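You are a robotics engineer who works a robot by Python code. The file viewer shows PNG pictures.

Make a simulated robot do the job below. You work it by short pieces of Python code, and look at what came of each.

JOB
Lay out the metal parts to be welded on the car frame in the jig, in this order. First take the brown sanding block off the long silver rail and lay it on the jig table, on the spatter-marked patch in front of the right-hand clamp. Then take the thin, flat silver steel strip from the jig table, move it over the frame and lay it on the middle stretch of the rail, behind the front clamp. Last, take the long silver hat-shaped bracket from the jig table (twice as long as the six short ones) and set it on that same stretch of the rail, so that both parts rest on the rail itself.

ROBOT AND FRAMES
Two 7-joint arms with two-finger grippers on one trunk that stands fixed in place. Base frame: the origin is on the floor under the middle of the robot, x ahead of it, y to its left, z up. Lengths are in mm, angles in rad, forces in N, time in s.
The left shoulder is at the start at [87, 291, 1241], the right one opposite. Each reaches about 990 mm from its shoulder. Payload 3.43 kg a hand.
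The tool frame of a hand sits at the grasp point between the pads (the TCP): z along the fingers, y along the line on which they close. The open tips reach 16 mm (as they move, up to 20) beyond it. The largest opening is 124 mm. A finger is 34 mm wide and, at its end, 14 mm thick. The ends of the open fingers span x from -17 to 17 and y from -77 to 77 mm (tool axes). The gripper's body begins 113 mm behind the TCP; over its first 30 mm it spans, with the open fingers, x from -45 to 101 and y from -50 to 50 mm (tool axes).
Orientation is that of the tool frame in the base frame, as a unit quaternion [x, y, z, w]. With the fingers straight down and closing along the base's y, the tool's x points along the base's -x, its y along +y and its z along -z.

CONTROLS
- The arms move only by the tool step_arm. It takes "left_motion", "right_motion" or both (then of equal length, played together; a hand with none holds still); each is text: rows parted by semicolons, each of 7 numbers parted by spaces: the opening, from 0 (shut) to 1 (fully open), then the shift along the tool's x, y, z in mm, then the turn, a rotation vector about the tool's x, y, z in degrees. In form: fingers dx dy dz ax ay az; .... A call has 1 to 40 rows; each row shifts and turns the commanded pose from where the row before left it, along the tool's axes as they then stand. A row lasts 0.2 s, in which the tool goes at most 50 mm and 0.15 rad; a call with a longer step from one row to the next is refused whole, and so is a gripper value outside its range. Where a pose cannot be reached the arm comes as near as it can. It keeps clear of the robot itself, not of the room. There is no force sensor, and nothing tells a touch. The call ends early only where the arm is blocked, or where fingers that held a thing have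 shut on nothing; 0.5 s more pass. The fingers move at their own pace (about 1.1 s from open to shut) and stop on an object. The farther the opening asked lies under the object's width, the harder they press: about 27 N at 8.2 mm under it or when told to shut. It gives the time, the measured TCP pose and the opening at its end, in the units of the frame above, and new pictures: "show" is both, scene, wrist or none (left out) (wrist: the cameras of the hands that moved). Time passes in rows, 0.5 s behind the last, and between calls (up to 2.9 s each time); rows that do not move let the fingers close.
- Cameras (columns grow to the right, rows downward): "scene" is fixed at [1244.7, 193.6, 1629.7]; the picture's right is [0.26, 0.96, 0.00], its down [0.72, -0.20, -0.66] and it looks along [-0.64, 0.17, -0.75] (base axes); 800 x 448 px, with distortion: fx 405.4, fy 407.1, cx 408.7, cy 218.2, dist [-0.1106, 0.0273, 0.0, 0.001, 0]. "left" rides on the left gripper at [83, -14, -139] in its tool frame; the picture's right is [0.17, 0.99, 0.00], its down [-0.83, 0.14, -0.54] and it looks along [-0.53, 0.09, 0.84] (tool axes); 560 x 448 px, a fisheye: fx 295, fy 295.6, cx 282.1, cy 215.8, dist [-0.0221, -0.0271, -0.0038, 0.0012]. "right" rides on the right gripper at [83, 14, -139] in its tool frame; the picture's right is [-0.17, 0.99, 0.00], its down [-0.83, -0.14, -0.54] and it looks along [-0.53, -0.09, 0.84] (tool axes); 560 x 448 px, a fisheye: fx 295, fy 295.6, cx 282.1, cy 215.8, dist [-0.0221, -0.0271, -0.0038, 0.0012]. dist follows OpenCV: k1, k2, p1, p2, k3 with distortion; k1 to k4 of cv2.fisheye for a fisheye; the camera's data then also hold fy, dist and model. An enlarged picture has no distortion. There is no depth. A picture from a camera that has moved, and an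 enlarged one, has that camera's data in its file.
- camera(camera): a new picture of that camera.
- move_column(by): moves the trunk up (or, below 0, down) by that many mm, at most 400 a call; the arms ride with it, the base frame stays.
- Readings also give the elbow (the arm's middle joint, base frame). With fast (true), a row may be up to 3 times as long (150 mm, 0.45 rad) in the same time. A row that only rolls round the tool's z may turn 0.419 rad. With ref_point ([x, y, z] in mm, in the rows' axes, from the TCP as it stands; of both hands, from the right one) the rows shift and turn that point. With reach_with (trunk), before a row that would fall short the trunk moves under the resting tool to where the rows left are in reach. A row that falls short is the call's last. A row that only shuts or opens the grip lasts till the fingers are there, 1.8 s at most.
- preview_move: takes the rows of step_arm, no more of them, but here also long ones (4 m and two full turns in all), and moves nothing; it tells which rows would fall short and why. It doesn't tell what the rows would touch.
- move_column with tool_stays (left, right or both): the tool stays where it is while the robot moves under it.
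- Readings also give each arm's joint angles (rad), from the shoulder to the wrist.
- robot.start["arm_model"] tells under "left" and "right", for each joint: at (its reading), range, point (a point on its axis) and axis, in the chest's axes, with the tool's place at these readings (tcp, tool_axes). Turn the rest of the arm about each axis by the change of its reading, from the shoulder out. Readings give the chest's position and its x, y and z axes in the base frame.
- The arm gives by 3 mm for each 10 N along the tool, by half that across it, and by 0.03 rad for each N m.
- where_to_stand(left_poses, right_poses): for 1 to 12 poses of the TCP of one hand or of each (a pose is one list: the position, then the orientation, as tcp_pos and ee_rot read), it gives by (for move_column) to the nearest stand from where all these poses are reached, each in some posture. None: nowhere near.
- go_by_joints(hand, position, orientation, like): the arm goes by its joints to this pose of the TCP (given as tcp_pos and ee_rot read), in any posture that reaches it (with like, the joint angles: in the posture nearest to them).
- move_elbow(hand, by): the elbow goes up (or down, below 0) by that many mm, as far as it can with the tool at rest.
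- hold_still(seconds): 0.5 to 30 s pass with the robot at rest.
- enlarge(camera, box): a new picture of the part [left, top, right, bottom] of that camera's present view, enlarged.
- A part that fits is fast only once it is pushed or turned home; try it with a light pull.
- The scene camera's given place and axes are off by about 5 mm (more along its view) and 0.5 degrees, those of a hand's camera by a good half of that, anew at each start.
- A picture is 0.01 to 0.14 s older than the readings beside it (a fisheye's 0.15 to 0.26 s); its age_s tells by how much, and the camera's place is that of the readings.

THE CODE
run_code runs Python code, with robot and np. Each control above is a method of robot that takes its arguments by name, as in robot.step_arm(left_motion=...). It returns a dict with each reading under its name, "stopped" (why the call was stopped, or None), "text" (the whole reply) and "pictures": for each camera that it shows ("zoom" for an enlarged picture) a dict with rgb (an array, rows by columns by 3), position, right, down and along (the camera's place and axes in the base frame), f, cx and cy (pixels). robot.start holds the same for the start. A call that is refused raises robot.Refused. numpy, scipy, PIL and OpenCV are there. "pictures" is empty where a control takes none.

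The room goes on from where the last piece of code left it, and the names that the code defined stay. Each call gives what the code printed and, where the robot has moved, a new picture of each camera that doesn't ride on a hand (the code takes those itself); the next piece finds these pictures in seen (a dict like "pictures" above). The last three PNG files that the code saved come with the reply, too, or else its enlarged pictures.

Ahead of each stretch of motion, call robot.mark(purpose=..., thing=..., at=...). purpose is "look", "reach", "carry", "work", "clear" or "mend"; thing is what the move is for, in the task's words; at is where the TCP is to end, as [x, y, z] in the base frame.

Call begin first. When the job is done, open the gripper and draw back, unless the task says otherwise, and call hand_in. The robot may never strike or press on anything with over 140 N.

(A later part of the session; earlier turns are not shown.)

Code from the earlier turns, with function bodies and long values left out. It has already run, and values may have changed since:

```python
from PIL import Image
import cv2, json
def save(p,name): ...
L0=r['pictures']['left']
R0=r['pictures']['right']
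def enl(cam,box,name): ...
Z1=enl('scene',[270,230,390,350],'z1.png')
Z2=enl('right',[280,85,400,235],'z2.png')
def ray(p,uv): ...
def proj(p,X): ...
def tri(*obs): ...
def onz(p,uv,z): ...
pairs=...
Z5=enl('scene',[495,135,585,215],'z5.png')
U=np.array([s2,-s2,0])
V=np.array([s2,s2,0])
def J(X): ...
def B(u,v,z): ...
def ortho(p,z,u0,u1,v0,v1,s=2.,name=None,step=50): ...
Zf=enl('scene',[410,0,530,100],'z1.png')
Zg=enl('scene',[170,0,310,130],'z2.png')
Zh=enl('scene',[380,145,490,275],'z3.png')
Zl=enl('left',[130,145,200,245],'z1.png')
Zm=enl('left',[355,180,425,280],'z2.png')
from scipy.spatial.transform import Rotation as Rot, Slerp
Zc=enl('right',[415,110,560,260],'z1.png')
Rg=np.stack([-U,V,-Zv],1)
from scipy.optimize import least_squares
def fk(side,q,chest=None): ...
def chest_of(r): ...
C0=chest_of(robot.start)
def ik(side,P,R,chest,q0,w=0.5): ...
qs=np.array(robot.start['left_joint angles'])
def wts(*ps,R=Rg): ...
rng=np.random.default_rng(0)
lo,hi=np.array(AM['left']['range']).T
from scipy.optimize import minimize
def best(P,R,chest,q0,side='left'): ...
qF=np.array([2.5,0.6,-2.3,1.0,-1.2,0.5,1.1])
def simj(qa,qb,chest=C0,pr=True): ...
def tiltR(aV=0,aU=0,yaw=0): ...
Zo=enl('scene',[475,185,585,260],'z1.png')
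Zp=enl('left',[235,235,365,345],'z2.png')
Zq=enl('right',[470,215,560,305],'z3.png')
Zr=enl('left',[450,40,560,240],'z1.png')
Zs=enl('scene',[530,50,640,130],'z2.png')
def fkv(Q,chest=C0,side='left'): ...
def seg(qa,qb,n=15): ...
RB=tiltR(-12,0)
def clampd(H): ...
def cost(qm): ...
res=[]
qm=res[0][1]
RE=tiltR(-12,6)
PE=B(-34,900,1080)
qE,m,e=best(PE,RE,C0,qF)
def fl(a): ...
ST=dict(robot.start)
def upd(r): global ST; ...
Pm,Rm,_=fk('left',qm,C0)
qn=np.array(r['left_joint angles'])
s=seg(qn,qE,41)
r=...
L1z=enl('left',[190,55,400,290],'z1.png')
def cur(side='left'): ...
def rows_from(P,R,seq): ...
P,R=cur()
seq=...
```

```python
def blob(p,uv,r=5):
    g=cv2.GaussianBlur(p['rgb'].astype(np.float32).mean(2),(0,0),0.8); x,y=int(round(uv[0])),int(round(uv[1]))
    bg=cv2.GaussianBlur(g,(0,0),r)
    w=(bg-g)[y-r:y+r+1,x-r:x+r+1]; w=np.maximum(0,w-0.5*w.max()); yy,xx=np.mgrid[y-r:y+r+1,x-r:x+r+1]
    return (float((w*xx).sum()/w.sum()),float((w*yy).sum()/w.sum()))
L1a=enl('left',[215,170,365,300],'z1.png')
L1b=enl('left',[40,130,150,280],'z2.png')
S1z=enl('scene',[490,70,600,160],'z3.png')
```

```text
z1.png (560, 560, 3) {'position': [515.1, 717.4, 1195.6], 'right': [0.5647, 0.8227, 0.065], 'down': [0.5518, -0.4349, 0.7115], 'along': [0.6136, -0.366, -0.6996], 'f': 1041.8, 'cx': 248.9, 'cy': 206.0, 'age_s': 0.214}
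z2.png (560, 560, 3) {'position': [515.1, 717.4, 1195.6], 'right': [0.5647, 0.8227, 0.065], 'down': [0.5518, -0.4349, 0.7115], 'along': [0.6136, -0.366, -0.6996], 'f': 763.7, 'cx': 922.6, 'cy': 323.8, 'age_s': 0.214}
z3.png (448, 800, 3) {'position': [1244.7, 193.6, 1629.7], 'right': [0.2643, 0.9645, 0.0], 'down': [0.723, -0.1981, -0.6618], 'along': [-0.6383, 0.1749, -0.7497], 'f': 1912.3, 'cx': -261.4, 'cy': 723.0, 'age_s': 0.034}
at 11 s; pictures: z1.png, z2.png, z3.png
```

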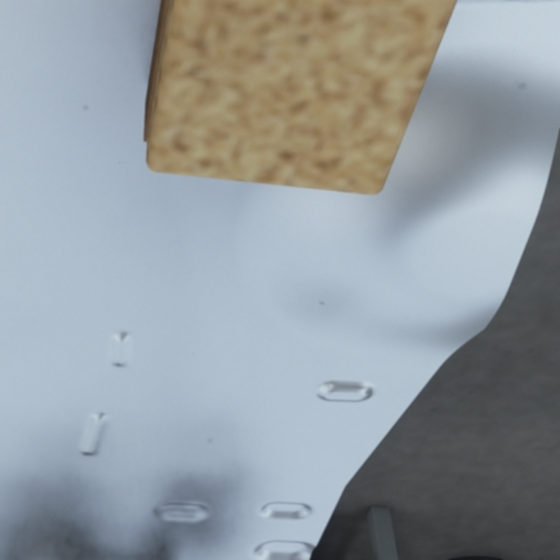

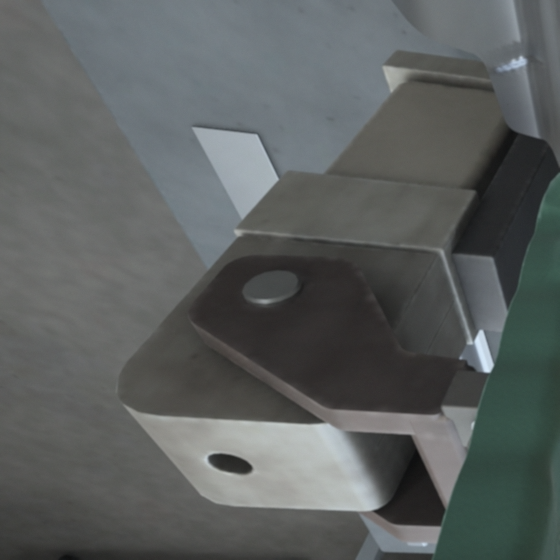

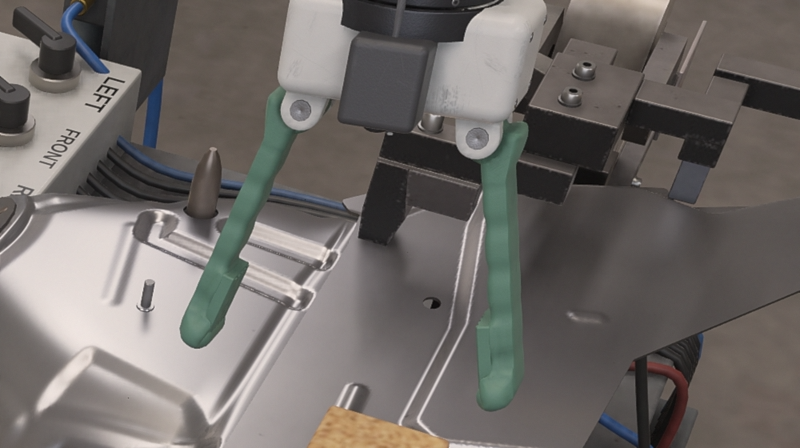

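```python
def pose_of(st,side): return np.array(st[side+'_tcp_pos'],float),Rot.from_quat(st[side+'_ee_rot']).as_matrix()
HPose={'L0':pose_of(robot.start,'left'),'R0':pose_of(robot.start,'right'),'L1':pose_of(ST,'left')}
OBS={} # name -> list of (view, pic, uv, sigma_px)
def add(n,view,p,uv,s=1.0,b=0): OBS.setdefault(n,[]).append((view,p,blob(p,uv,b) if b else uv,s))
for k,(a,b) in pairs.items():
    add(k,'S',Z1,a); add(k,'R0',Z2,b)
add('strip far-left','L1',L1b,(192,127)); add('strip far right','L1',L1b,(258,133.5))
add('sd','S',Zo,(414,200),b=4);add('sd','L0',Zp,(250,283),b=4);add('sd','R0',Zq,(354,226),b=4);add('sd','L1',L1a,(321,302),b=4)
add('sf','S',Zo,(265,356),b=5);add('sf','L0',Zp,(50,330),b=4);add('sf','L1',L1a,(210,440),b=4)
add('sb','S',Z5,(216,291),b=4);add('sb','L0',Zp,(280,74),b=4);add('sb','L1',L1a,(86,107),b=4)
add('se','S',Zo,(578,72),b=5);add('se','L1',L1a,(522,86),b=5)
add('hole','S',Z5,(590.5,208.5),1.5);add('hole','L1',L1z,(522,130),1.5)
add('ct','S',Zh,(326,77));add('ct','R0',Zc,(254,346));add('ct','L1',L1b,(230,463.5))
for i,(a,b) in enumerate([((216,238),(303,460)),((271,252),(305,480)),((382,190),(377,493)),((368,217),(341,509))]):
    add('lb%d'%i,'S',Zs,a,1.5); add('lb%d'%i,'L0',Zr,b,1.5)
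PIV=[('S',Zf,'L0',-1,-1,(324,150)),('S',Zf,'L0',-1,1,(474,130)),('S',Zg,'R0',-1,-1,(293,212)),('S',Zg,'R0',-1,1,(427,195)),('S',S1z,'L1',-1,-1,(301,110)),('S',S1z,'L1',-1,1,(477,138)),
     ('L0',L0,'L0',1,-1,(144,346)),('L0',L0,'L0',1,1,(409,367.5)),('R0',R0,'R0',1,-1,(156,362)),('R0',R0,'R0',1,1,(414,341))]
def corr(p,d,dv=None):
    A=np.stack([p['right'],p['down'],p['along']],1); u_,_,vt=np.linalg.svd(A); A=u_@vt
    d=np.array(d)+(0 if dv is None else dv)
    A2=A@Rot.from_rotvec(d[3:]/1000).as_matrix()
    return {**p,'position':np.array(p['position'])+A@d[:3],'right':A2[:,0],'down':A2[:,1],'along':A2[:,2]}
def BA(extra=None):
    global CAL,VW,PTS
    views=sorted({o[0] for v in OBS.values() for o in v}-{'S'}); nm=list(OBS)
    X0=np.array([tri(*[(o[1],o[2]) for o in OBS[n]])[0] for n in nm])
    def unpack(x):
        cal={c:x[6*i:6*i+6] for i,c in enumerate('SLR')}; vw={v:x[21+6*i:27+6*i] for i,v in enumerate(views)}; vw['S']=np.zeros(6)
        return cal,x[18:21],vw,x[21+6*len(views):].reshape(-1,3)
    rays={(n,i):(lambda p,uv:(np.stack([p['right'],p['down'],p['along']])@ray(p,uv)[1]))(o[1],o[2]) for n in nm for i,o in enumerate(OBS[n])}
    prays=[np.stack([p['right'],p['down'],p['along']])@ray(p,uv)[1] for _,p,_,_,_,uv in PIV]
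    def rs(pc,X,d,f):
        c=np.stack([pc['right'],pc['down'],pc['along']])@(X-pc['position'])
        return (c[:2]/c[2]-d[:2]/d[2])*f
    def f(x):
        cal,pv,vw,X=unpack(x); r=[];cache={}
        for n,Xn in zip(nm,X):
            for i,(v,p,uv,s) in enumerate(OBS[n]):
                if v not in cache: cache[v]=corr(p,cal[v[0]],vw[v])
                r.append(rs(cache[v],Xn,rays[n,i],p['f'])/s)
        for (v,p,h,sx,sy,uv),d in zip(PIV,prays):
            P,R=HPose[h]; Xp=P+R@(pv*np.array([sx,sy,-1]))
            r.append(rs(corr(p,cal[v[0]]),Xp,d,p['f'])/(1.5 if v=='S' else 2))
        r+= [cal['S']/np.array([3,3,5,6,6,6]),cal['L']/np.array([2,2,2.5,3.5,3.5,3.5]),cal['R']/np.array([2,2,2.5,3.5,3.5,3.5])]
        r+= [vw[v]/np.array([.4,.4,.4,1.5,1.5,1.5]) for v in views]
        if extra: r.append(extra(dict(zip(nm,X))))
        return np.concatenate(r)
    x0=np.r_[np.zeros(18),20,36,103,np.zeros(6*len(views)),X0.ravel()]
    s=least_squares(f,x0,loss='soft_l1',f_scale=2); CAL,pv,VW,X=unpack(s.x); PTS=dict(zip(nm,X))
    sd=np.sqrt(np.diag(np.linalg.inv(s.jac.T@s.jac))); SD=unpack(sd)[3]
    print('rms',np.sqrt((s.fun**2).mean()),'max',np.abs(s.fun).max(),CAL,pv,VW)
    for n,Xn,e in zip(nm,X,SD): print(n,J(Xn),e)
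BA()
Lc=corr(L1z,CAL['L'],VW['L1']); Sc=corr(Z5,CAL['S'])
for a,b in [((272,245),(187,376)),((418,292),(322,389)),((493,138),(410,157))]:
    X,e=tri((Sc,a),(Lc,b)); print(J(X),e)
```

```text
rms 0.5012254204330383 max 1.6706857466919638 {'S': array([-0.22, -1.46,  2.33,  2.33, -5.78,  5.05]), 'L': array([ 0.91, -1.31,  0.58,  3.25,  0.53, -2.58]), 'R': array([-1.36, -0.06, -2.24,  0.66, -2.93,  5.85])} [ 14.01  38.04 100.59] {'L0': array([-0.1 , -0.2 ,  0.09,  2.45, -0.39,  0.45]), 'L1': array([ 0.56,  0.19, -0.35, -1.78,  0.9 , -1.29]), 'R0': array([-0.03,  0.04,  0.02,  0.14, -0.4 ,  0.97]), 'S': array([0., 0., 0., 0., 0., 0.])}
strip far-left [219.94 459.27 696.53] [1.43 0.79 2.41]
strip far right [219.67 498.87 696.21] [1.41 0.78 2.41]
strip near right [319.14 498.66 697.05] [1.44 0.83 2.49]
strip near left [319.27 459.67 695.41] [1.46 0.82 2.52]
hole far [378.76 578.63 716.44] [1.37 0.81 2.37]
hole near [440.44 578.62 716.49] [1.38 0.85 2.37]
spot [427.11 523.26 695.45] [1.44 0.87 2.45]
spot2 [329.46 525.78 695.75] [1.42 0.81 2.47]
spot3 [354.33 512.61 695.08] [1.43 0.82 2.47]
sd [111.15 959.82 978.41] [0.84 0.71 1.78]
sf [203.25 937.55 974.61] [0.82 0.73 1.81]
sb [ 40.95 876.86 974.82] [0.83 0.59 1.77]
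se [ 15.86 993.36 976.68] [0.89 0.77 1.78]
hole [ -79.87 1001.19  981.  ] [1.03 0.95 1.91]
ct [ 133.28  677.21 1018.53] [0.86 0.66 1.71]
lb0 [-279.22  872.47 1059.01] [1.82 1.75 2.41]
lb1 [-279.06  900.45 1059.16] [1.83 1.81 2.4 ]
lb2 [-322.93  938.07 1081.82] [1.87 2.   2.38]
lb3 [-290.72  938.35 1083.19] [1.81 1.88 2.34]
[  35.24  893.68 1004.09] [0.011981337863200282, 0.011981337862977783]
[  34.44  954.48 1005.27] [0.19470115138888092, 0.19470115138877156]
[ -73.23  953.72 1005.87] [0.14521582488126783, 0.1452158248811847]
at 11 s; pictures: none, as the robot has not moved
```

```python
from scipy.interpolate import PchipInterpolator
CMD={'left':(PE.copy(),RE.copy()),'right':cur('right')}
def plan(side,wps,g0,vmax=42,acc=14,vend=6,start=None):
    P0,R0_=start or CMD[side]
    Ps=np.array([P0]+[w[0] for w in wps]); rv=np.array([np.zeros(3)]+[Rot.from_matrix(R0_.T@w[1]).as_rotvec() for w in wps]); gs=np.array([g0]+[w[2] for w in wps])
    d=np.maximum(np.linalg.norm(np.diff(Ps,axis=0),axis=1),330*np.linalg.norm(np.diff(rv,axis=0),axis=1))+1e-6
    t=np.r_[0,np.cumsum(d)]; f=PchipInterpolator(t,np.c_[Ps,rv,gs]); tt=np.linspace(0,t[-1],2000); Y=f(tt)
    ds=np.maximum(np.linalg.norm(np.diff(Y[:,:3],axis=0),axis=1),330*np.linalg.norm(np.diff(Y[:,3:6],axis=0),axis=1)); s=np.r_[0,np.cumsum(ds)]; Ltot=s[-1]
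    for n in range(1,200):
        i=np.arange(n); v=np.minimum(vmax,np.minimum(acc*(i+.8),vend+.7*acc*(n-1-i)))
        if v.sum()>=Ltot: break
    ss=np.cumsum(v)*Ltot/v.sum(); Y=f(np.interp(ss,s,tt))
    return [(y[:3],R0_@Rot.from_rotvec(y[3:6]).as_matrix(),float(np.clip(y[6],0,1))) for y in Y]
def prev(seq,rseq=None):
    kw={'left_motion':rows_from(*CMD['left'],seq)}
    if rseq: kw['right_motion']=rows_from(*CMD['right'],rseq)
    t=robot.preview_move(**kw)['text']; print(len(seq),'rows:',t); return t.startswith('every row is in reach')
def run(seq,rseq=None,show=None):
    kw={'left_motion':rows_from(*CMD['left'],seq)}
    if rseq: kw['right_motion']=rows_from(*CMD['right'],rseq)
    if show: kw['show']=show
    r=upd(robot.step_arm(**kw)); CMD['left']=seq[-1][:2]
    if rseq: CMD['right']=rseq[-1][:2]
    P,R=cur(); print('stopped',r['stopped'],'err(jig)',J(P-CMD['left'][0]),'rot err deg',np.degrees(Rot.from_matrix(CMD['left'][1].T@R).as_rotvec()))
    return r
Pb=B(-20,924,1005)
seq=plan('left',[(B(-24,921,1040),RB,.85),(Pb,RB,.75)],1.0,vmax=25,acc=10)
if prev(seq):
    r=run(seq,show='wrist'); L2=r['pictures']['left']; save(L2,'l1.png')
```

```text
6 rows: every row is in reach
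clock: 12.5
left_tcp_pos: [639.8, 665.7, 1003.6]
left_ee_rot: [0.379, 0.92, -0.041, 0.094]
left_finger_gap: 91.9
left_joint angles: [2.541, 0.869, -2.377, 0.778, -1.285, 0.688, 0.709]
left_elbow: [338.1, 571.1, 1331.9]
right_tcp_pos: [431.4, 43.5, 1175.6]
right_ee_rot: [0.0, 1.0, -0.001, 0.0]
right_finger_gap: 124.0
right_joint angles: [2.89, -0.045, -1.676, 1.67, -1.33, 0.756, -2.944]
right_elbow: [359.8, -244.4, 1507.0]
left joints allow a turn about the tool's z of: [3.84, -2.443]
trunk travel left (down, up): [-396.0, 195.0]
chest position: [70.6, -1.0, 1250.6]
chest axes: [[0.8563, 0.0001, -0.5165], [0.0, 1.0, 0.0001], [0.5165, -0.0001, 0.8563]]
jig [ -18.31  923.13 1003.6 ]
stopped None err(jig) [ 1.69 -0.87 -1.4 ] rot err deg [ 0.19  0.23 -0.24]
at 13 s; pictures: scene, l1.png
```

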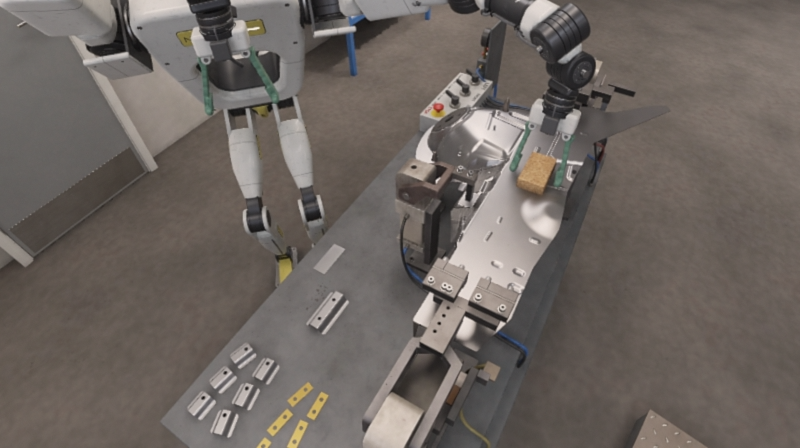

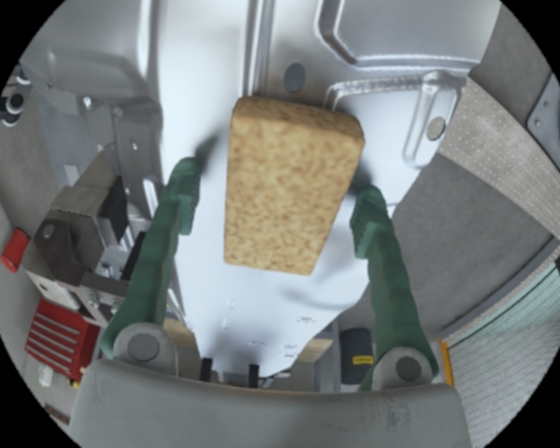

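```python
L2a=enl('left',[180,180,380,350],'z1.png')
r=run([(Pb,RB,0.35)])
L2b=enl('left',[170,80,410,300],'z2.png')
S2z=enl('scene',[495,130,585,215],'z3.png')
GB=cur()
```

```text
z1.png (560, 560, 3) {'position': [552.4, 734.9, 1123.5], 'right': [0.5811, 0.8131, -0.0364], 'down': [0.5968, -0.3954, 0.6982], 'along': [0.5533, -0.4274, -0.715], 'f': 726.2, 'cx': 286.3, 'cy': 138.1, 'age_s': 0.246}
clock: 13.3
left_tcp_pos: [639.6, 665.9, 1003.7]
left_ee_rot: [0.379, 0.92, -0.041, 0.095]
left_finger_gap: 62.1
left_joint angles: [2.541, 0.869, -2.377, 0.778, -1.285, 0.688, 0.709]
left_elbow: [338.1, 571.1, 1331.9]
right_tcp_pos: [431.1, 43.7, 1175.6]
right_ee_rot: [0.0, 1.0, -0.001, 0.001]
right_finger_gap: 124.0
right_joint angles: [2.89, -0.045, -1.676, 1.67, -1.33, 0.756, -2.944]
right_elbow: [359.8, -244.4, 1507.0]
left joints allow a turn about the tool's z of: [3.84, -2.443]
trunk travel left (down, up): [-396.0, 195.0]
chest position: [70.4, -0.9, 1250.6]
chest axes: [[0.8564, 0.0, -0.5163], [0.0, 1.0, 0.0], [0.5163, 0.0, 0.8564]]
jig [ -18.6   923.13 1003.7 ]
stopped None err(jig) [ 1.4  -0.87 -1.3 ] rot err deg [ 0.15  0.13 -0.24]
z2.png (560, 560, 3) {'position': [552.1, 735.2, 1123.5], 'right': [0.5809, 0.8132, -0.0365], 'down': [0.5968, -0.395, 0.6985], 'along': [0.5536, -0.4275, -0.7147], 'f': 589.1, 'cx': 258.5, 'cy': 346.3, 'age_s': 0.244}
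z3.png (448, 800, 3) {'position': [1244.7, 193.6, 1629.7], 'right': [0.2643, 0.9645, 0.0], 'down': [0.723, -0.1981, -0.6618], 'along': [-0.6383, 0.1749, -0.7497], 'f': 2090.4, 'cx': -289.4, 'cy': 464.2, 'age_s': 0.03}
at 13 s; pictures: scene, z1.png, z2.png, z3.png
```

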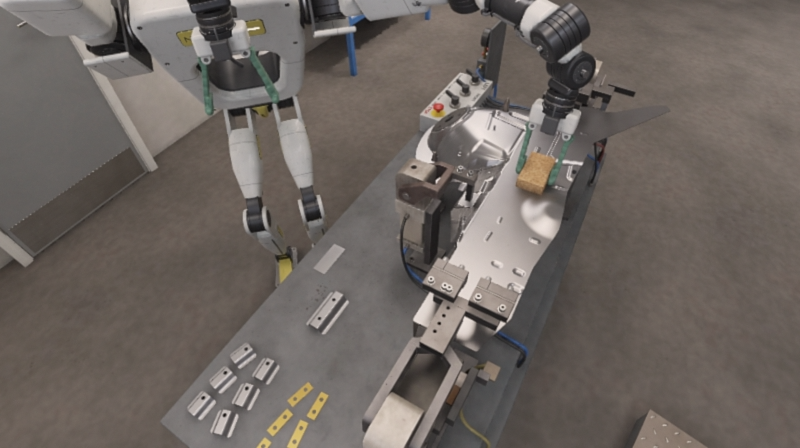

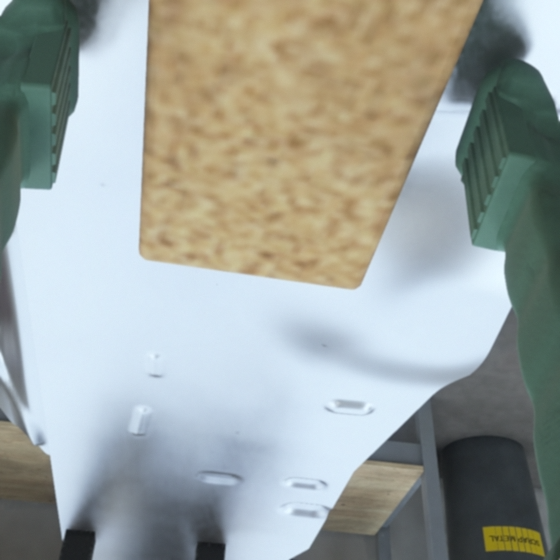

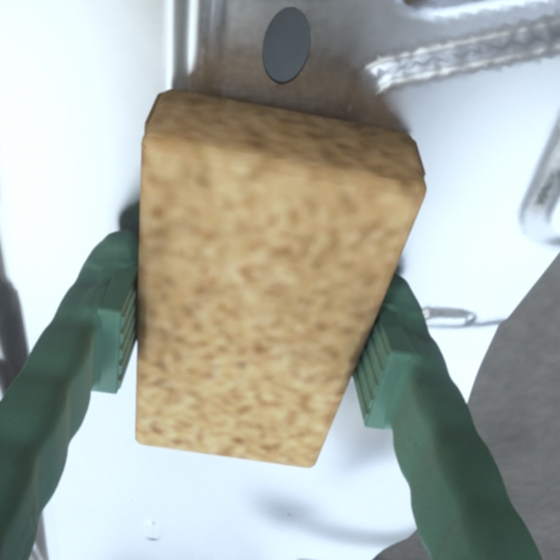

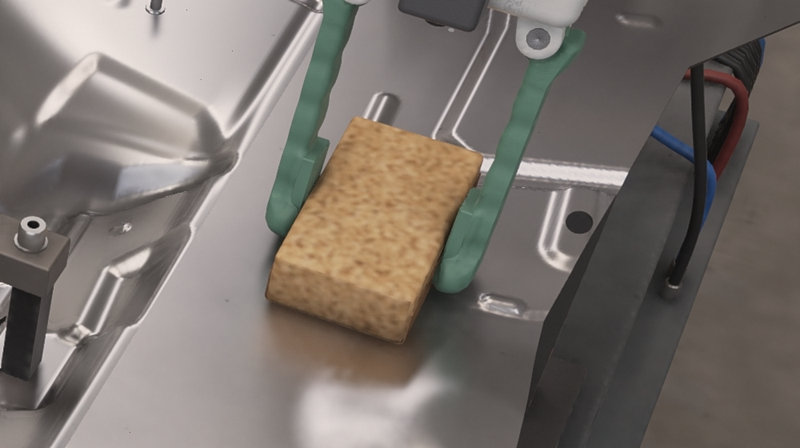

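```python
g=.35
seq=plan('left',[(B(-17,918,1040),RB,g),(B(30,850,1095),RB,g),(B(170,710,1105),RB,g),(B(310,570,1060),RB,g),(B(365,520,920),RB,g),(B(380,506,790),RB,g)],g)
robot.mark(purpose='carry',thing='brown sanding block',at=fl(B(383,505,723)))
if prev(seq):
    r=run(seq,show='wrist'); L3=r['pictures']['left']; save(L3,'l1.png')
    L3b=enl('left',[170,80,410,300],'z2.png')
```

```text
24 rows: every row is in reach
clock: 14.9
left_tcp_pos: [623.8, 516.5, 1102.6]
left_ee_rot: [0.38, 0.92, -0.036, 0.094]
left_finger_gap: 43.4
left_joint angles: [2.791, 0.925, -2.168, 1.344, -1.436, 0.468, 1.157]
left_elbow: [292.5, 585.3, 1384.9]
right_tcp_pos: [431.0, 43.1, 1175.6]
right_ee_rot: [0.0, 1.0, -0.001, 0.001]
right_finger_gap: 124.0
right_joint angles: [2.885, -0.045, -1.677, 1.67, -1.328, 0.752, -2.943]
right_elbow: [364.3, -242.1, 1505.1]
left joints allow a turn about the tool's z of: [4.189, -1.745]
trunk travel left (down, up): [-397.0, 194.0]
chest position: [69.6, -1.5, 1251.1]
chest axes: [[0.8572, 0.0005, -0.515], [-0.0002, 1.0, 0.0006], [0.515, -0.0004, 0.8572]]
stopped in row 7 (left hand): the held thing left the tool; the commanded pose is now the measured one
jig [  75.87  806.31 1102.6 ]
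stopped stopped in row 7 (left hand): the held thing left the tool; the commanded pose is now the measured one err(jig) [-304.13  300.31  312.6 ] rot err deg [-0.32  0.46 -0.08]
z2.png (560, 560, 3) {'position': [536.4, 586.2, 1219.7], 'right': [0.58, 0.814, -0.033], 'down': [0.5969, -0.397, 0.6973], 'along': [0.5544, -0.4241, -0.7161], 'f': 589.1, 'cx': 258.5, 'cy': 346.3, 'age_s': 0.232}
at 15 s; pictures: scene, l1.png, z2.png
```

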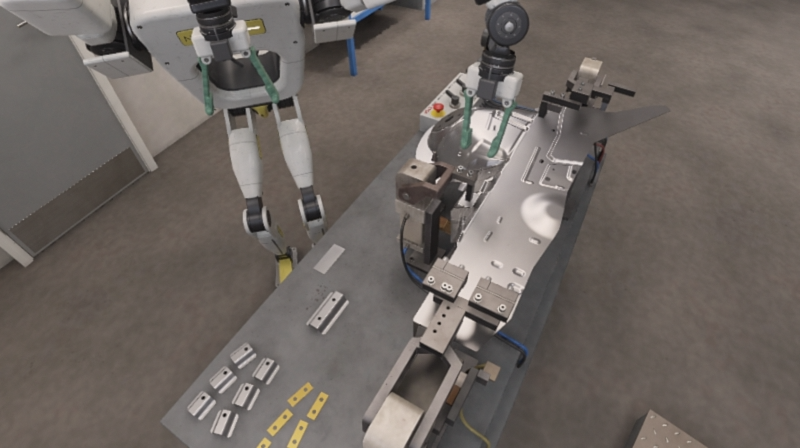

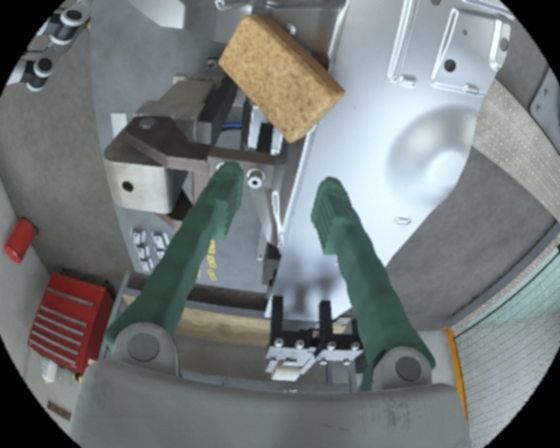

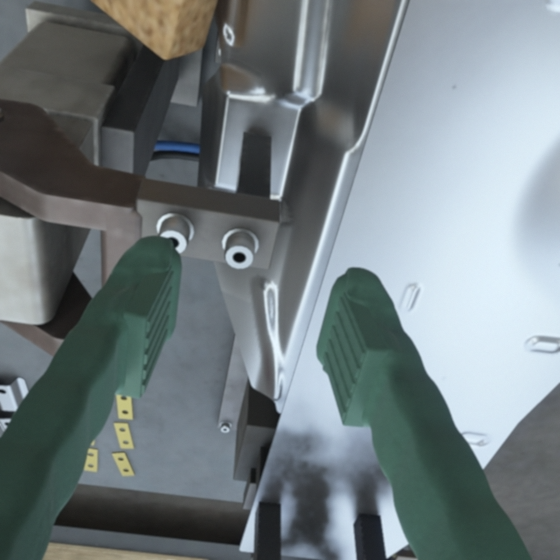

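```python
CMD['left']=cur()
L4=robot.camera(camera='left')['pictures']['left']; Image.fromarray(L4['rgb']).resize((1120,896),Image.LANCZOS).save('l1.png')
S4z=enl('scene',[405,170,485,270],'z1.png')
R4z=enl('right',[415,90,560,260],'z2.png')
```

```text
z1.png (448, 800, 3) {'position': [1244.7, 193.6, 1629.7], 'right': [0.2643, 0.9645, 0.0], 'down': [0.723, -0.1981, -0.6618], 'along': [-0.6383, 0.1749, -0.7497], 'f': 1814.6, 'cx': 236.7, 'cy': 216.0, 'age_s': 0.036}
z2.png (560, 560, 3) {'position': [347.6, 58.7, 1313.8], 'right': [0.1645, 0.9864, 0.0003], 'down': [0.8293, -0.1384, 0.5413], 'along': [0.534, -0.0888, -0.8408], 'f': 407.3, 'cx': -200.2, 'cy': 400.9, 'age_s': 0.18}
at 16 s; pictures: l1.png, z1.png, z2.png
```

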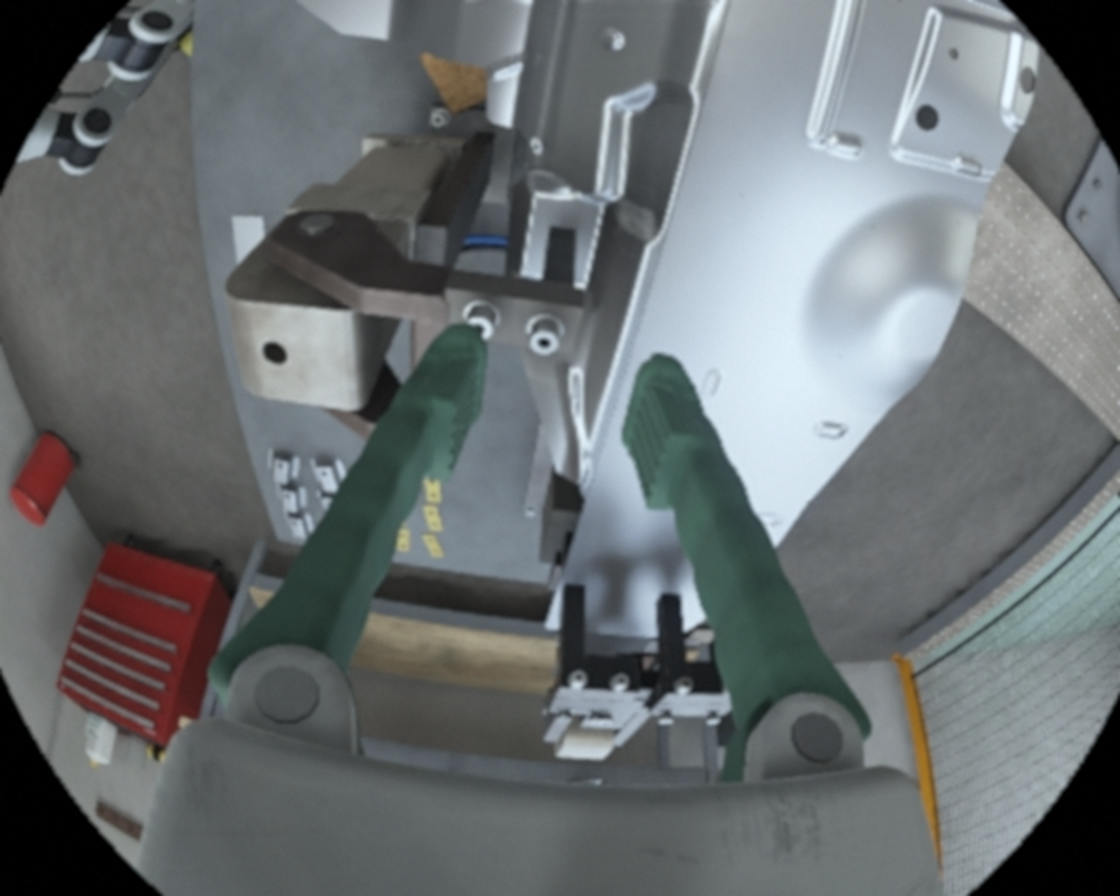

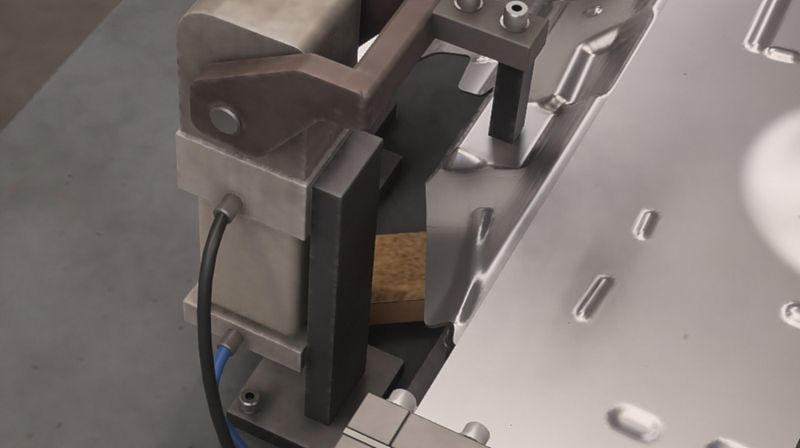

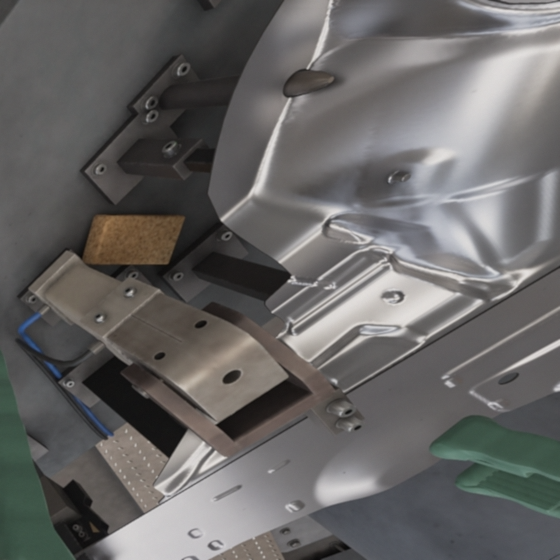

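```python
R4a=enl('right',[420,25,530,175],'z1.png')
L4a=enl('left',[150,0,290,110],'z2.png')
R4b=enl('right',[445,85,515,150],'z3.png')
HPose['L4']=cur(); HPose['R4']=cur('right')
```

```text
z1.png (560, 560, 3) {'position': [347.6, 58.7, 1313.8], 'right': [0.1645, 0.9864, 0.0003], 'down': [0.8293, -0.1384, 0.5413], 'along': [0.534, -0.0888, -0.8408], 'f': 281.0, 'cx': -42.7, 'cy': 602.4, 'age_s': 0.18}
z2.png (560, 560, 3) {'position': [536.5, 583.7, 1221.2], 'right': [0.5802, 0.814, -0.0295], 'down': [0.5955, -0.3992, 0.6971], 'along': [0.5556, -0.422, -0.7164], 'f': 827.3, 'cx': 531.6, 'cy': 868.7, 'age_s': 0.216}
z3.png (560, 560, 3) {'position': [347.6, 58.7, 1313.8], 'right': [0.1645, 0.9864, 0.0003], 'down': [0.8293, -0.1384, 0.5413], 'along': [0.534, -0.0888, -0.8408], 'f': 979.0, 'cx': -624.5, 'cy': 737.8, 'age_s': 0.18}
at 16 s; pictures: z1.png, z2.png, z3.png
```

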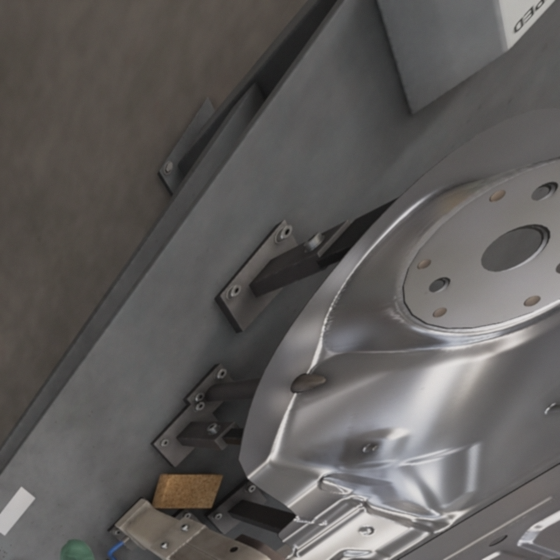

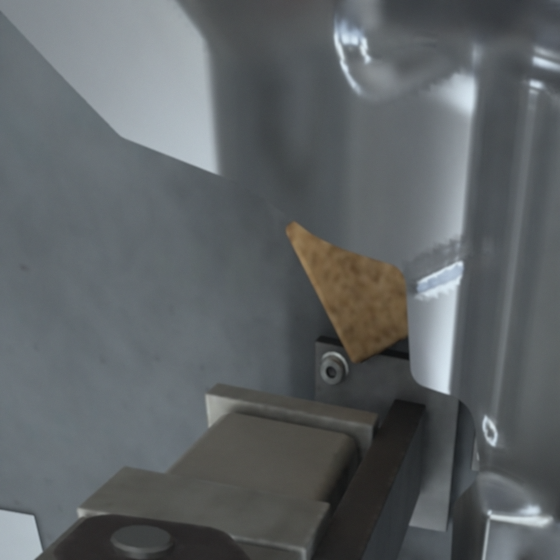

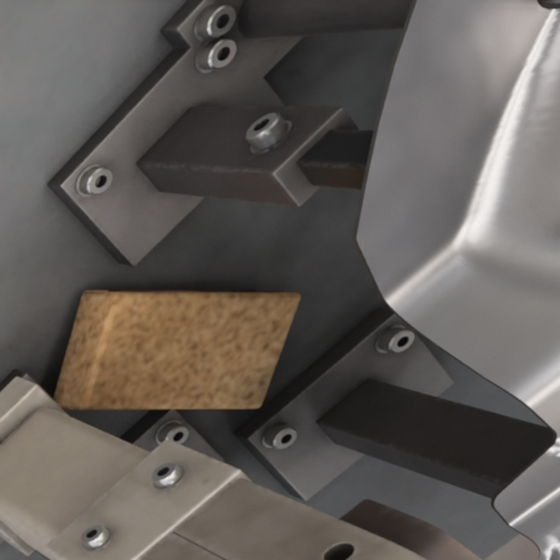

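```python
cR=lambda p:corr(p,CAL['R']); cL=lambda p:corr(p,CAL['L']); cS=lambda p:corr(p,CAL['S'])
for z in (723,):
    for uv in [(116,292),(300,292),(261,408),(84,408)]: print('R',J(onz(cR(R4b),uv,z)))
    for uv in [(287,229),(354,363)]: print('L',J(onz(cL(L4a),uv,z)))
    for uv in [(376,235),(426,232),(371,303),(424,299)]: print('S',J(onz(cS(S4z),uv,z)))
FE={'clamp base bolt':((173,433),(331,370)),'flange corner':((357,237),(121,136)),'flange 2':((388,305),(218,175)),'edge':((492,508),(414,382)),'edge in':((557,432),(403,270)),'clamp plate corner':((175,411),(316,343)),'cyl bottom plate front-left top':((38,382),(206,393)),'head front-left low':((171,441),(128,467))}
for k,(a,b) in FE.items():
    X,e=tri((cR(R4b),a),(cL(L4a),b)); print(k,J(X),np.round(e,1))
ortho(cR(R4z),705,-150,230,520,860,3,'o1.png',step=20)
ortho(cL(L4),705,-150,230,520,860,3,'o2.png',step=20)
ortho(cL(L0),705,-150,230,520,860,3,'o3.png',step=20)
```

```text
R [ 36.49 672.73 723.  ]
R [-22.58 756.61 723.  ]
R [ 23.78 800.48 723.  ]
R [ 84.15 714.73 723.  ]
L [ 42.93 670.78 723.  ]
L [ 94.38 703.88 723.  ]
S [ 15.94 700.21 723.  ]
S [ -2.59 727.85 723.  ]
S [ 68.98 723.39 723.  ]
S [ 49.43 751.49 723.  ]
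clamp base bolt [ 79.82 707.85 800.11] [0.8 0.8]
flange corner [  5.18 649.11 857.  ] [1.5 1.5]
flange 2 [ 10.99 682.45 861.49] [0.3 0.3]
edge [ 47.22 757.42 912.27] [0.3 0.3]
edge in [ 16.52 750.61 907.73] [2.1 2.1]
clamp plate corner [ 71.62 700.72 796.65] [1.3 1.3]
cyl bottom plate front-left top [103.27 642.9  779.53] [1.9 1.9]
head front-left low [103.73 644.62 881.85] [1.3 1.3]
at 16 s; pictures: o1.png, o2.png, o3.png
```

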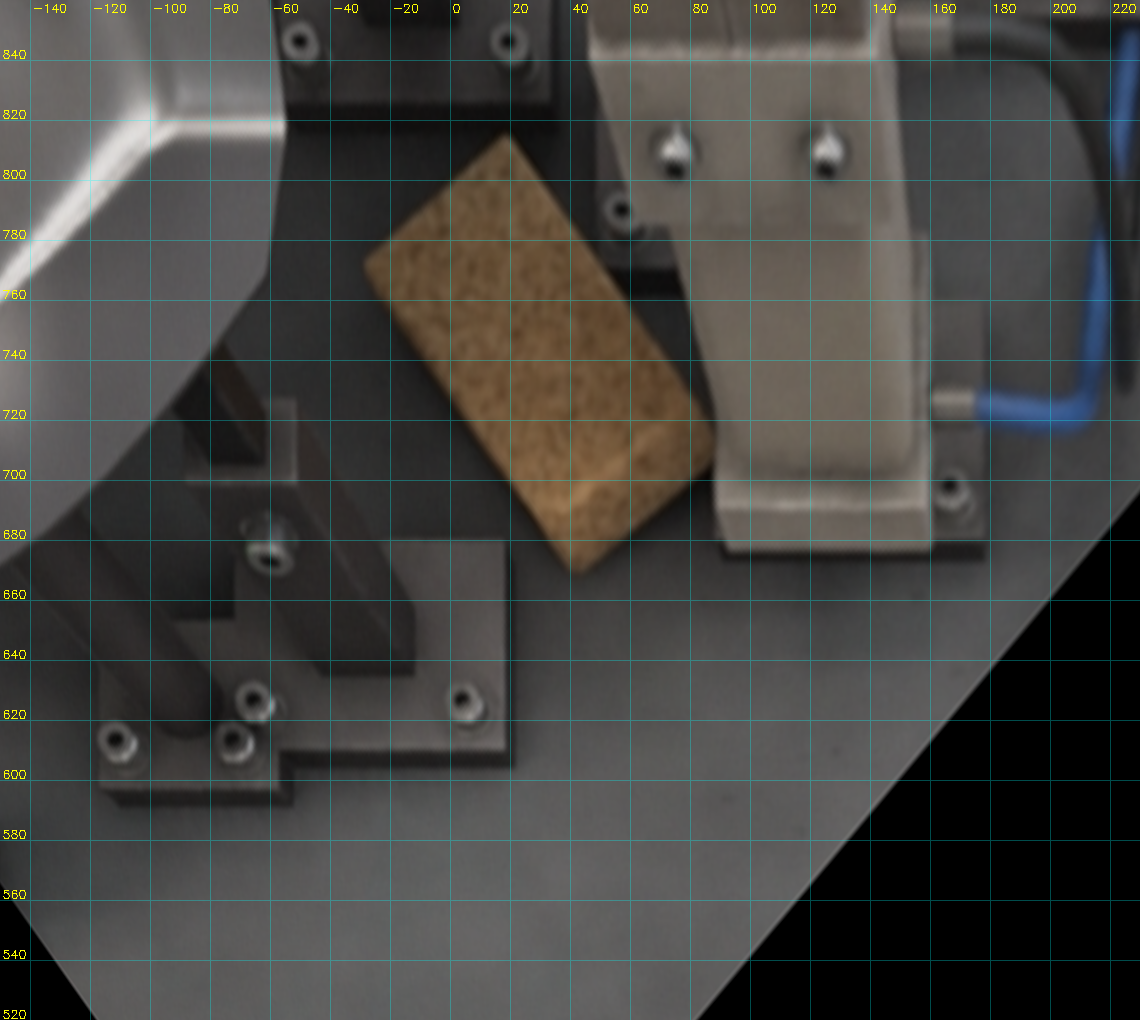

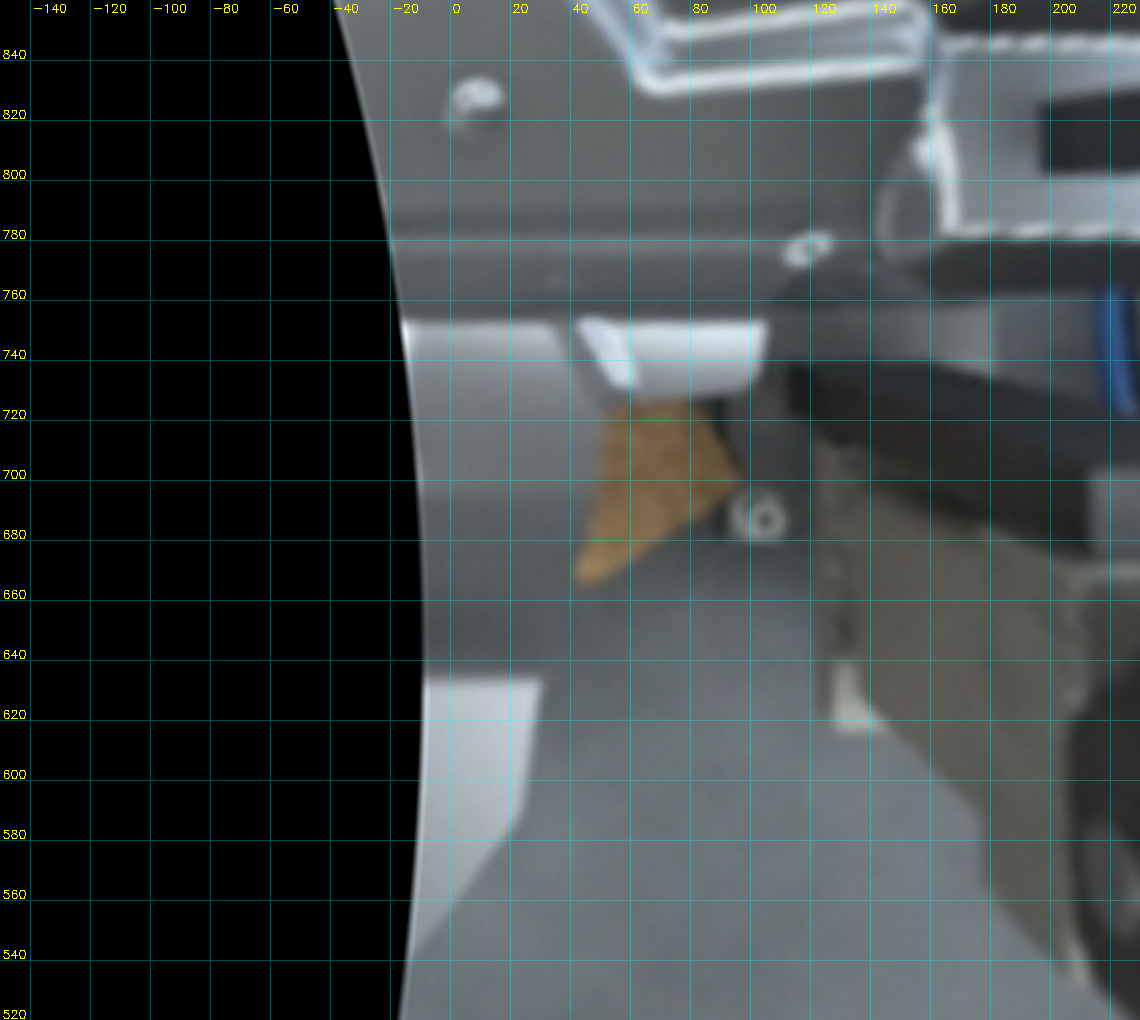

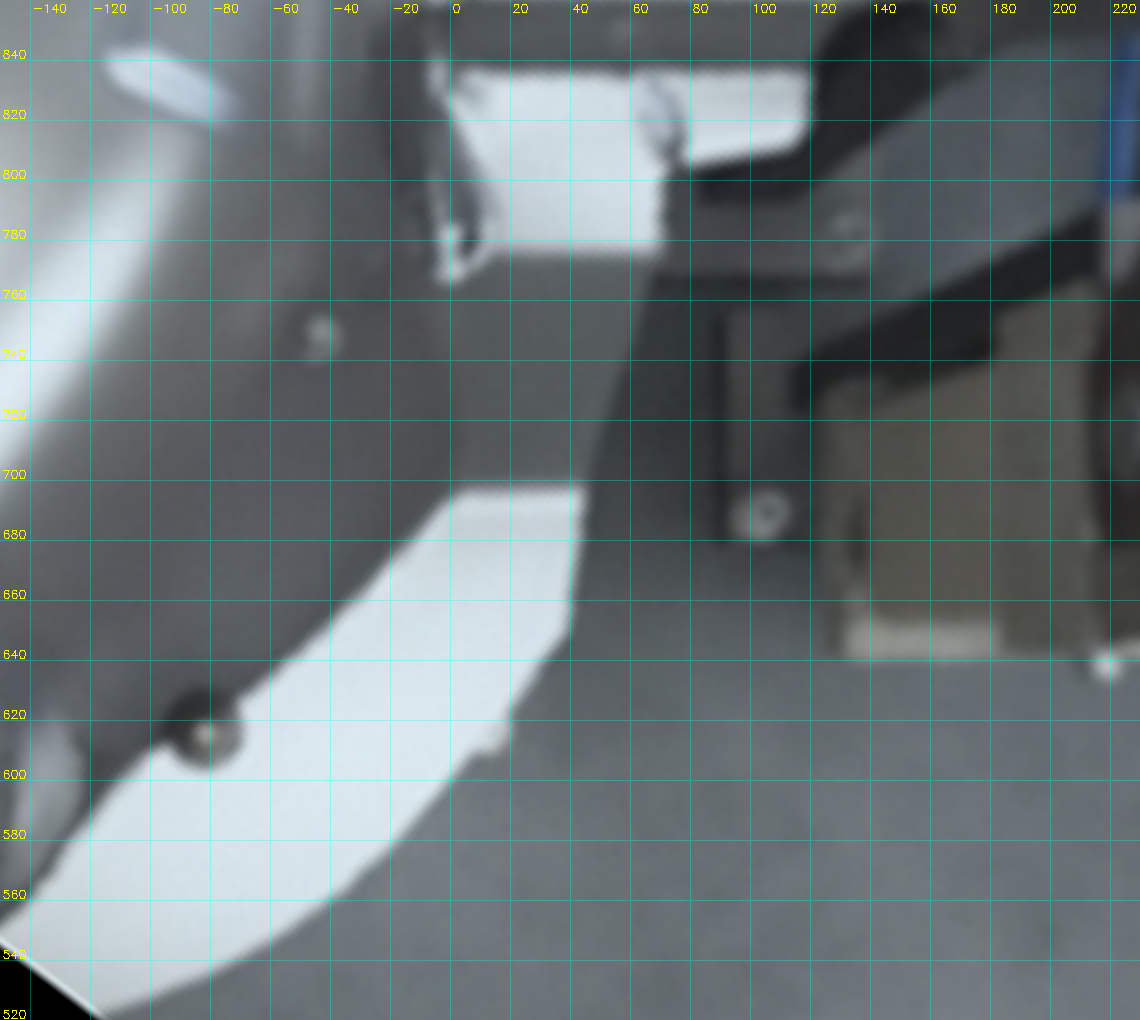

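```python
for k,(a,b) in {'A':((116,292),(287,229)),'D':((84,408),(354,363))}.items():
    X,e=tri((cR(R4b),a),(cL(L4a),b)); print(k,J(X),np.round(e,1))
L4b=enl('left',[205,150,355,270],'z1.png')
S4b=enl('scene',[445,65,535,170],'z2.png')
R4c=enl('right',[505,225,560,290],'z3.png')
```

```text
A [ 39.98 670.85 727.6 ] [2.5 2.5]
D [ 88.79 705.55 737.25] [2.1 2.1]
z1.png (560, 560, 3) {'position': [536.5, 583.7, 1221.2], 'right': [0.5802, 0.814, -0.0295], 'down': [0.5955, -0.3992, 0.6971], 'along': [0.5556, -0.422, -0.7164], 'f': 1055.5, 'cx': 288.1, 'cy': 302.2, 'age_s': 0.216}
z2.png (448, 800, 3) {'position': [1244.7, 193.6, 1629.7], 'right': [0.2643, 0.9645, 0.0], 'down': [0.723, -0.1981, -0.6618], 'along': [-0.6383, 0.1749, -0.7497], 'f': 1674.5, 'cx': 57.3, 'cy': 646.5, 'age_s': 0.036}
z3.png (560, 560, 3) {'position': [347.6, 58.7, 1313.8], 'right': [0.1645, 0.9864, 0.0003], 'down': [0.8293, -0.1384, 0.5413], 'along': [0.534, -0.0888, -0.8408], 'f': 862.9, 'cx': -843.8, 'cy': 75.5, 'age_s': 0.18}
at 16 s; pictures: z1.png, z2.png, z3.png
```

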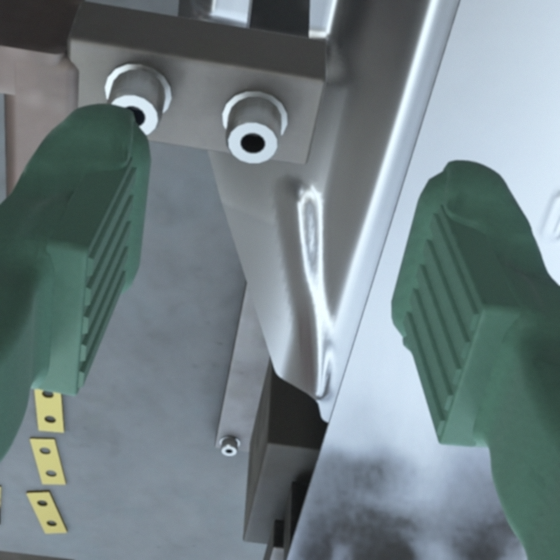

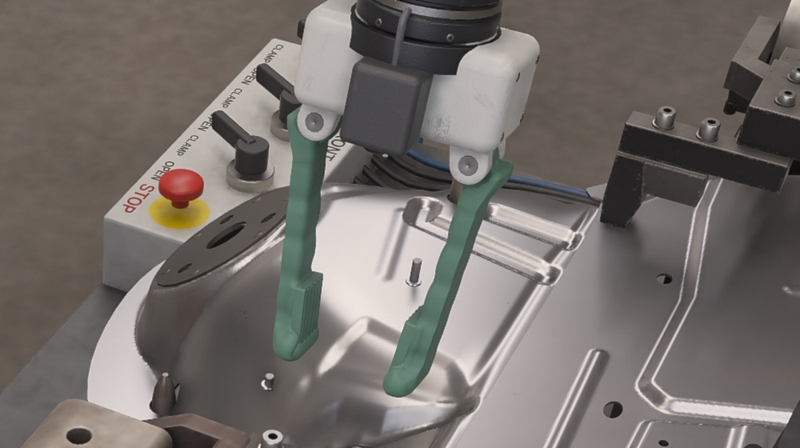

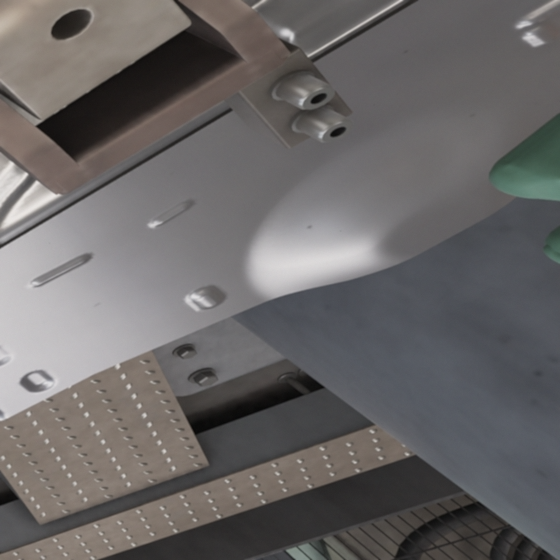

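```python
def toolpt(p,uv,pose,x):
    o,d=ray(p,uv); P,R=pose; o=R.T@(o-P); d=R.T@d; return o+d*(x-o[0])/d[0]
for n,uv,x in [('L root+',(87,252),13),('L root-',(76,392),-13),('L rib end+',(134,166),12),('L tip+',(133,112),15),('L tip mid',(150,160),0),('L tip-',(136,275),-15),('R root+',(484,308),13),('R root-',(443,443),-13),('R rib end+',(441,207),12),('R tip+',(447,163),15),('R tip mid',(412,205),0),('R tip-',(392,310),-15)]:
    print(n,toolpt(cL(L4b),uv,HPose['L4'],x))
for n,uv,x in [('pivL',(315,122),-14),('pivR',(468,166),-14),('tipL',(292,360),-10),('tipR',(398,396),-10),('L root-',(312,300),-13),('L root+',(323,273),13),('R root-',(404,330),-13)]:
    print(n,toolpt(cS(S4b),uv,HPose['L4'],x))
print('open')
for p,n,uv,x in [(Zl,'L root+',(325,283),13),(Zl,'L root-',(336,497),-13),(Zl,'L rib end',(340,170),12),(Zm,'R root+',(252,252),13),(Zm,'R root-',(170,438),-13),(Zm,'R rib end',(236,122),12),(Zm,'R tip+',(262,67),15)]:
    print(n,toolpt(cL(p),uv,HPose['L0'],x))
print('grip')
for n,uv,x in [('L root+',(121,313),13),('L root-',(116,392),-13),('R root+',(389,351),13),('R root-',(366,427),-13)]:
    print(n,toolpt(cL(L2b),uv,GB,x))
for a,b in [((276,259),(135,444)),((414,303),(315,468)),((485,155),(426,183)),((356,116),(143,134))]:
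    X,e=tri((cS(S2z),a),(cL(L2b),b)); print(J(X),GB[1].T@(X-GB[0]),np.round(e,1))
```

```text
L root+ [ 13.   -26.91 -18.96]
L root- [-13.   -27.36 -15.17]
L rib end+ [ 12.   -24.37   9.81]
L tip+ [ 15.   -26.46  23.05]
L tip mid [  0.   -23.86  37.6 ]
L tip- [-15.   -23.08  22.09]
R root+ [ 13.    25.97 -18.32]
R root- [-13.    27.28 -15.48]
R rib end+ [12.   24.06 12.15]
R tip+ [15.   25.62 22.71]
R tip mid [ 0.   24.54 35.88]
R tip- [-15.    23.11  22.89]
pivL [ -14.    -37.42 -100.17]
pivR [-14.    38.16 -99.48]
tipL [-10.   -27.45  23.94]
tipR [-10.    30.81  24.43]
L root- [-13.   -22.25 -12.84]
L root+ [ 13.   -27.43 -16.04]
R root- [-13.    26.71 -12.39]
open
L root+ [ 13.   -55.75 -18.98]
L root- [-13.   -56.28 -17.51]
L rib end [ 12.   -62.69   6.17]
R root+ [ 13.    55.51 -18.6 ]
R root- [-13.    57.06 -16.49]
R rib end [12.   63.94 11.29]
R tip+ [15.   69.22 21.03]
grip
L root+ [ 13.   -32.64 -18.39]
L root- [-13.   -33.47 -15.12]
R root+ [ 13.    32.31 -18.02]
R root- [-13.    33.91 -15.9 ]
[  37.31  892.69 1004.17] [-54.68 -30.64  11.12] [0.2 0.2]
[  36.13  953.97 1005.28] [-54.01  30.65   9.63] [0.3 0.3]
[ -73.47  952.63 1005.96] [ 53.12  29.68 -13.58] [0.1 0.1]
[ -72.9   892.23 1005.29] [ 52.95 -30.71 -12.65] [0.2 0.2]
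at 16 s; pictures: none, as the robot has not moved
```

```python
Image.fromarray(L3['rgb'][0:260,140:420]).resize((1120,1040),Image.LANCZOS).save('z1.png')
Image.fromarray(L4['rgb'][0:260,140:420]).resize((1120,1040),Image.LANCZOS).save('z2.png')
print(L3['age_s'],[J(s[0]).round() for s in seq[:8]])
```

```text
0.226 [array([ -20.,  923., 1016.]), array([ -17.,  918., 1039.]), array([  -5.,  898., 1068.]), array([  14.,  869., 1088.]), array([  40.,  840., 1097.]), array([  68.,  812., 1100.]), array([  97.,  783., 1102.]), array([ 125.,  755., 1104.])]
at 16 s; pictures: z1.png, z2.png
```

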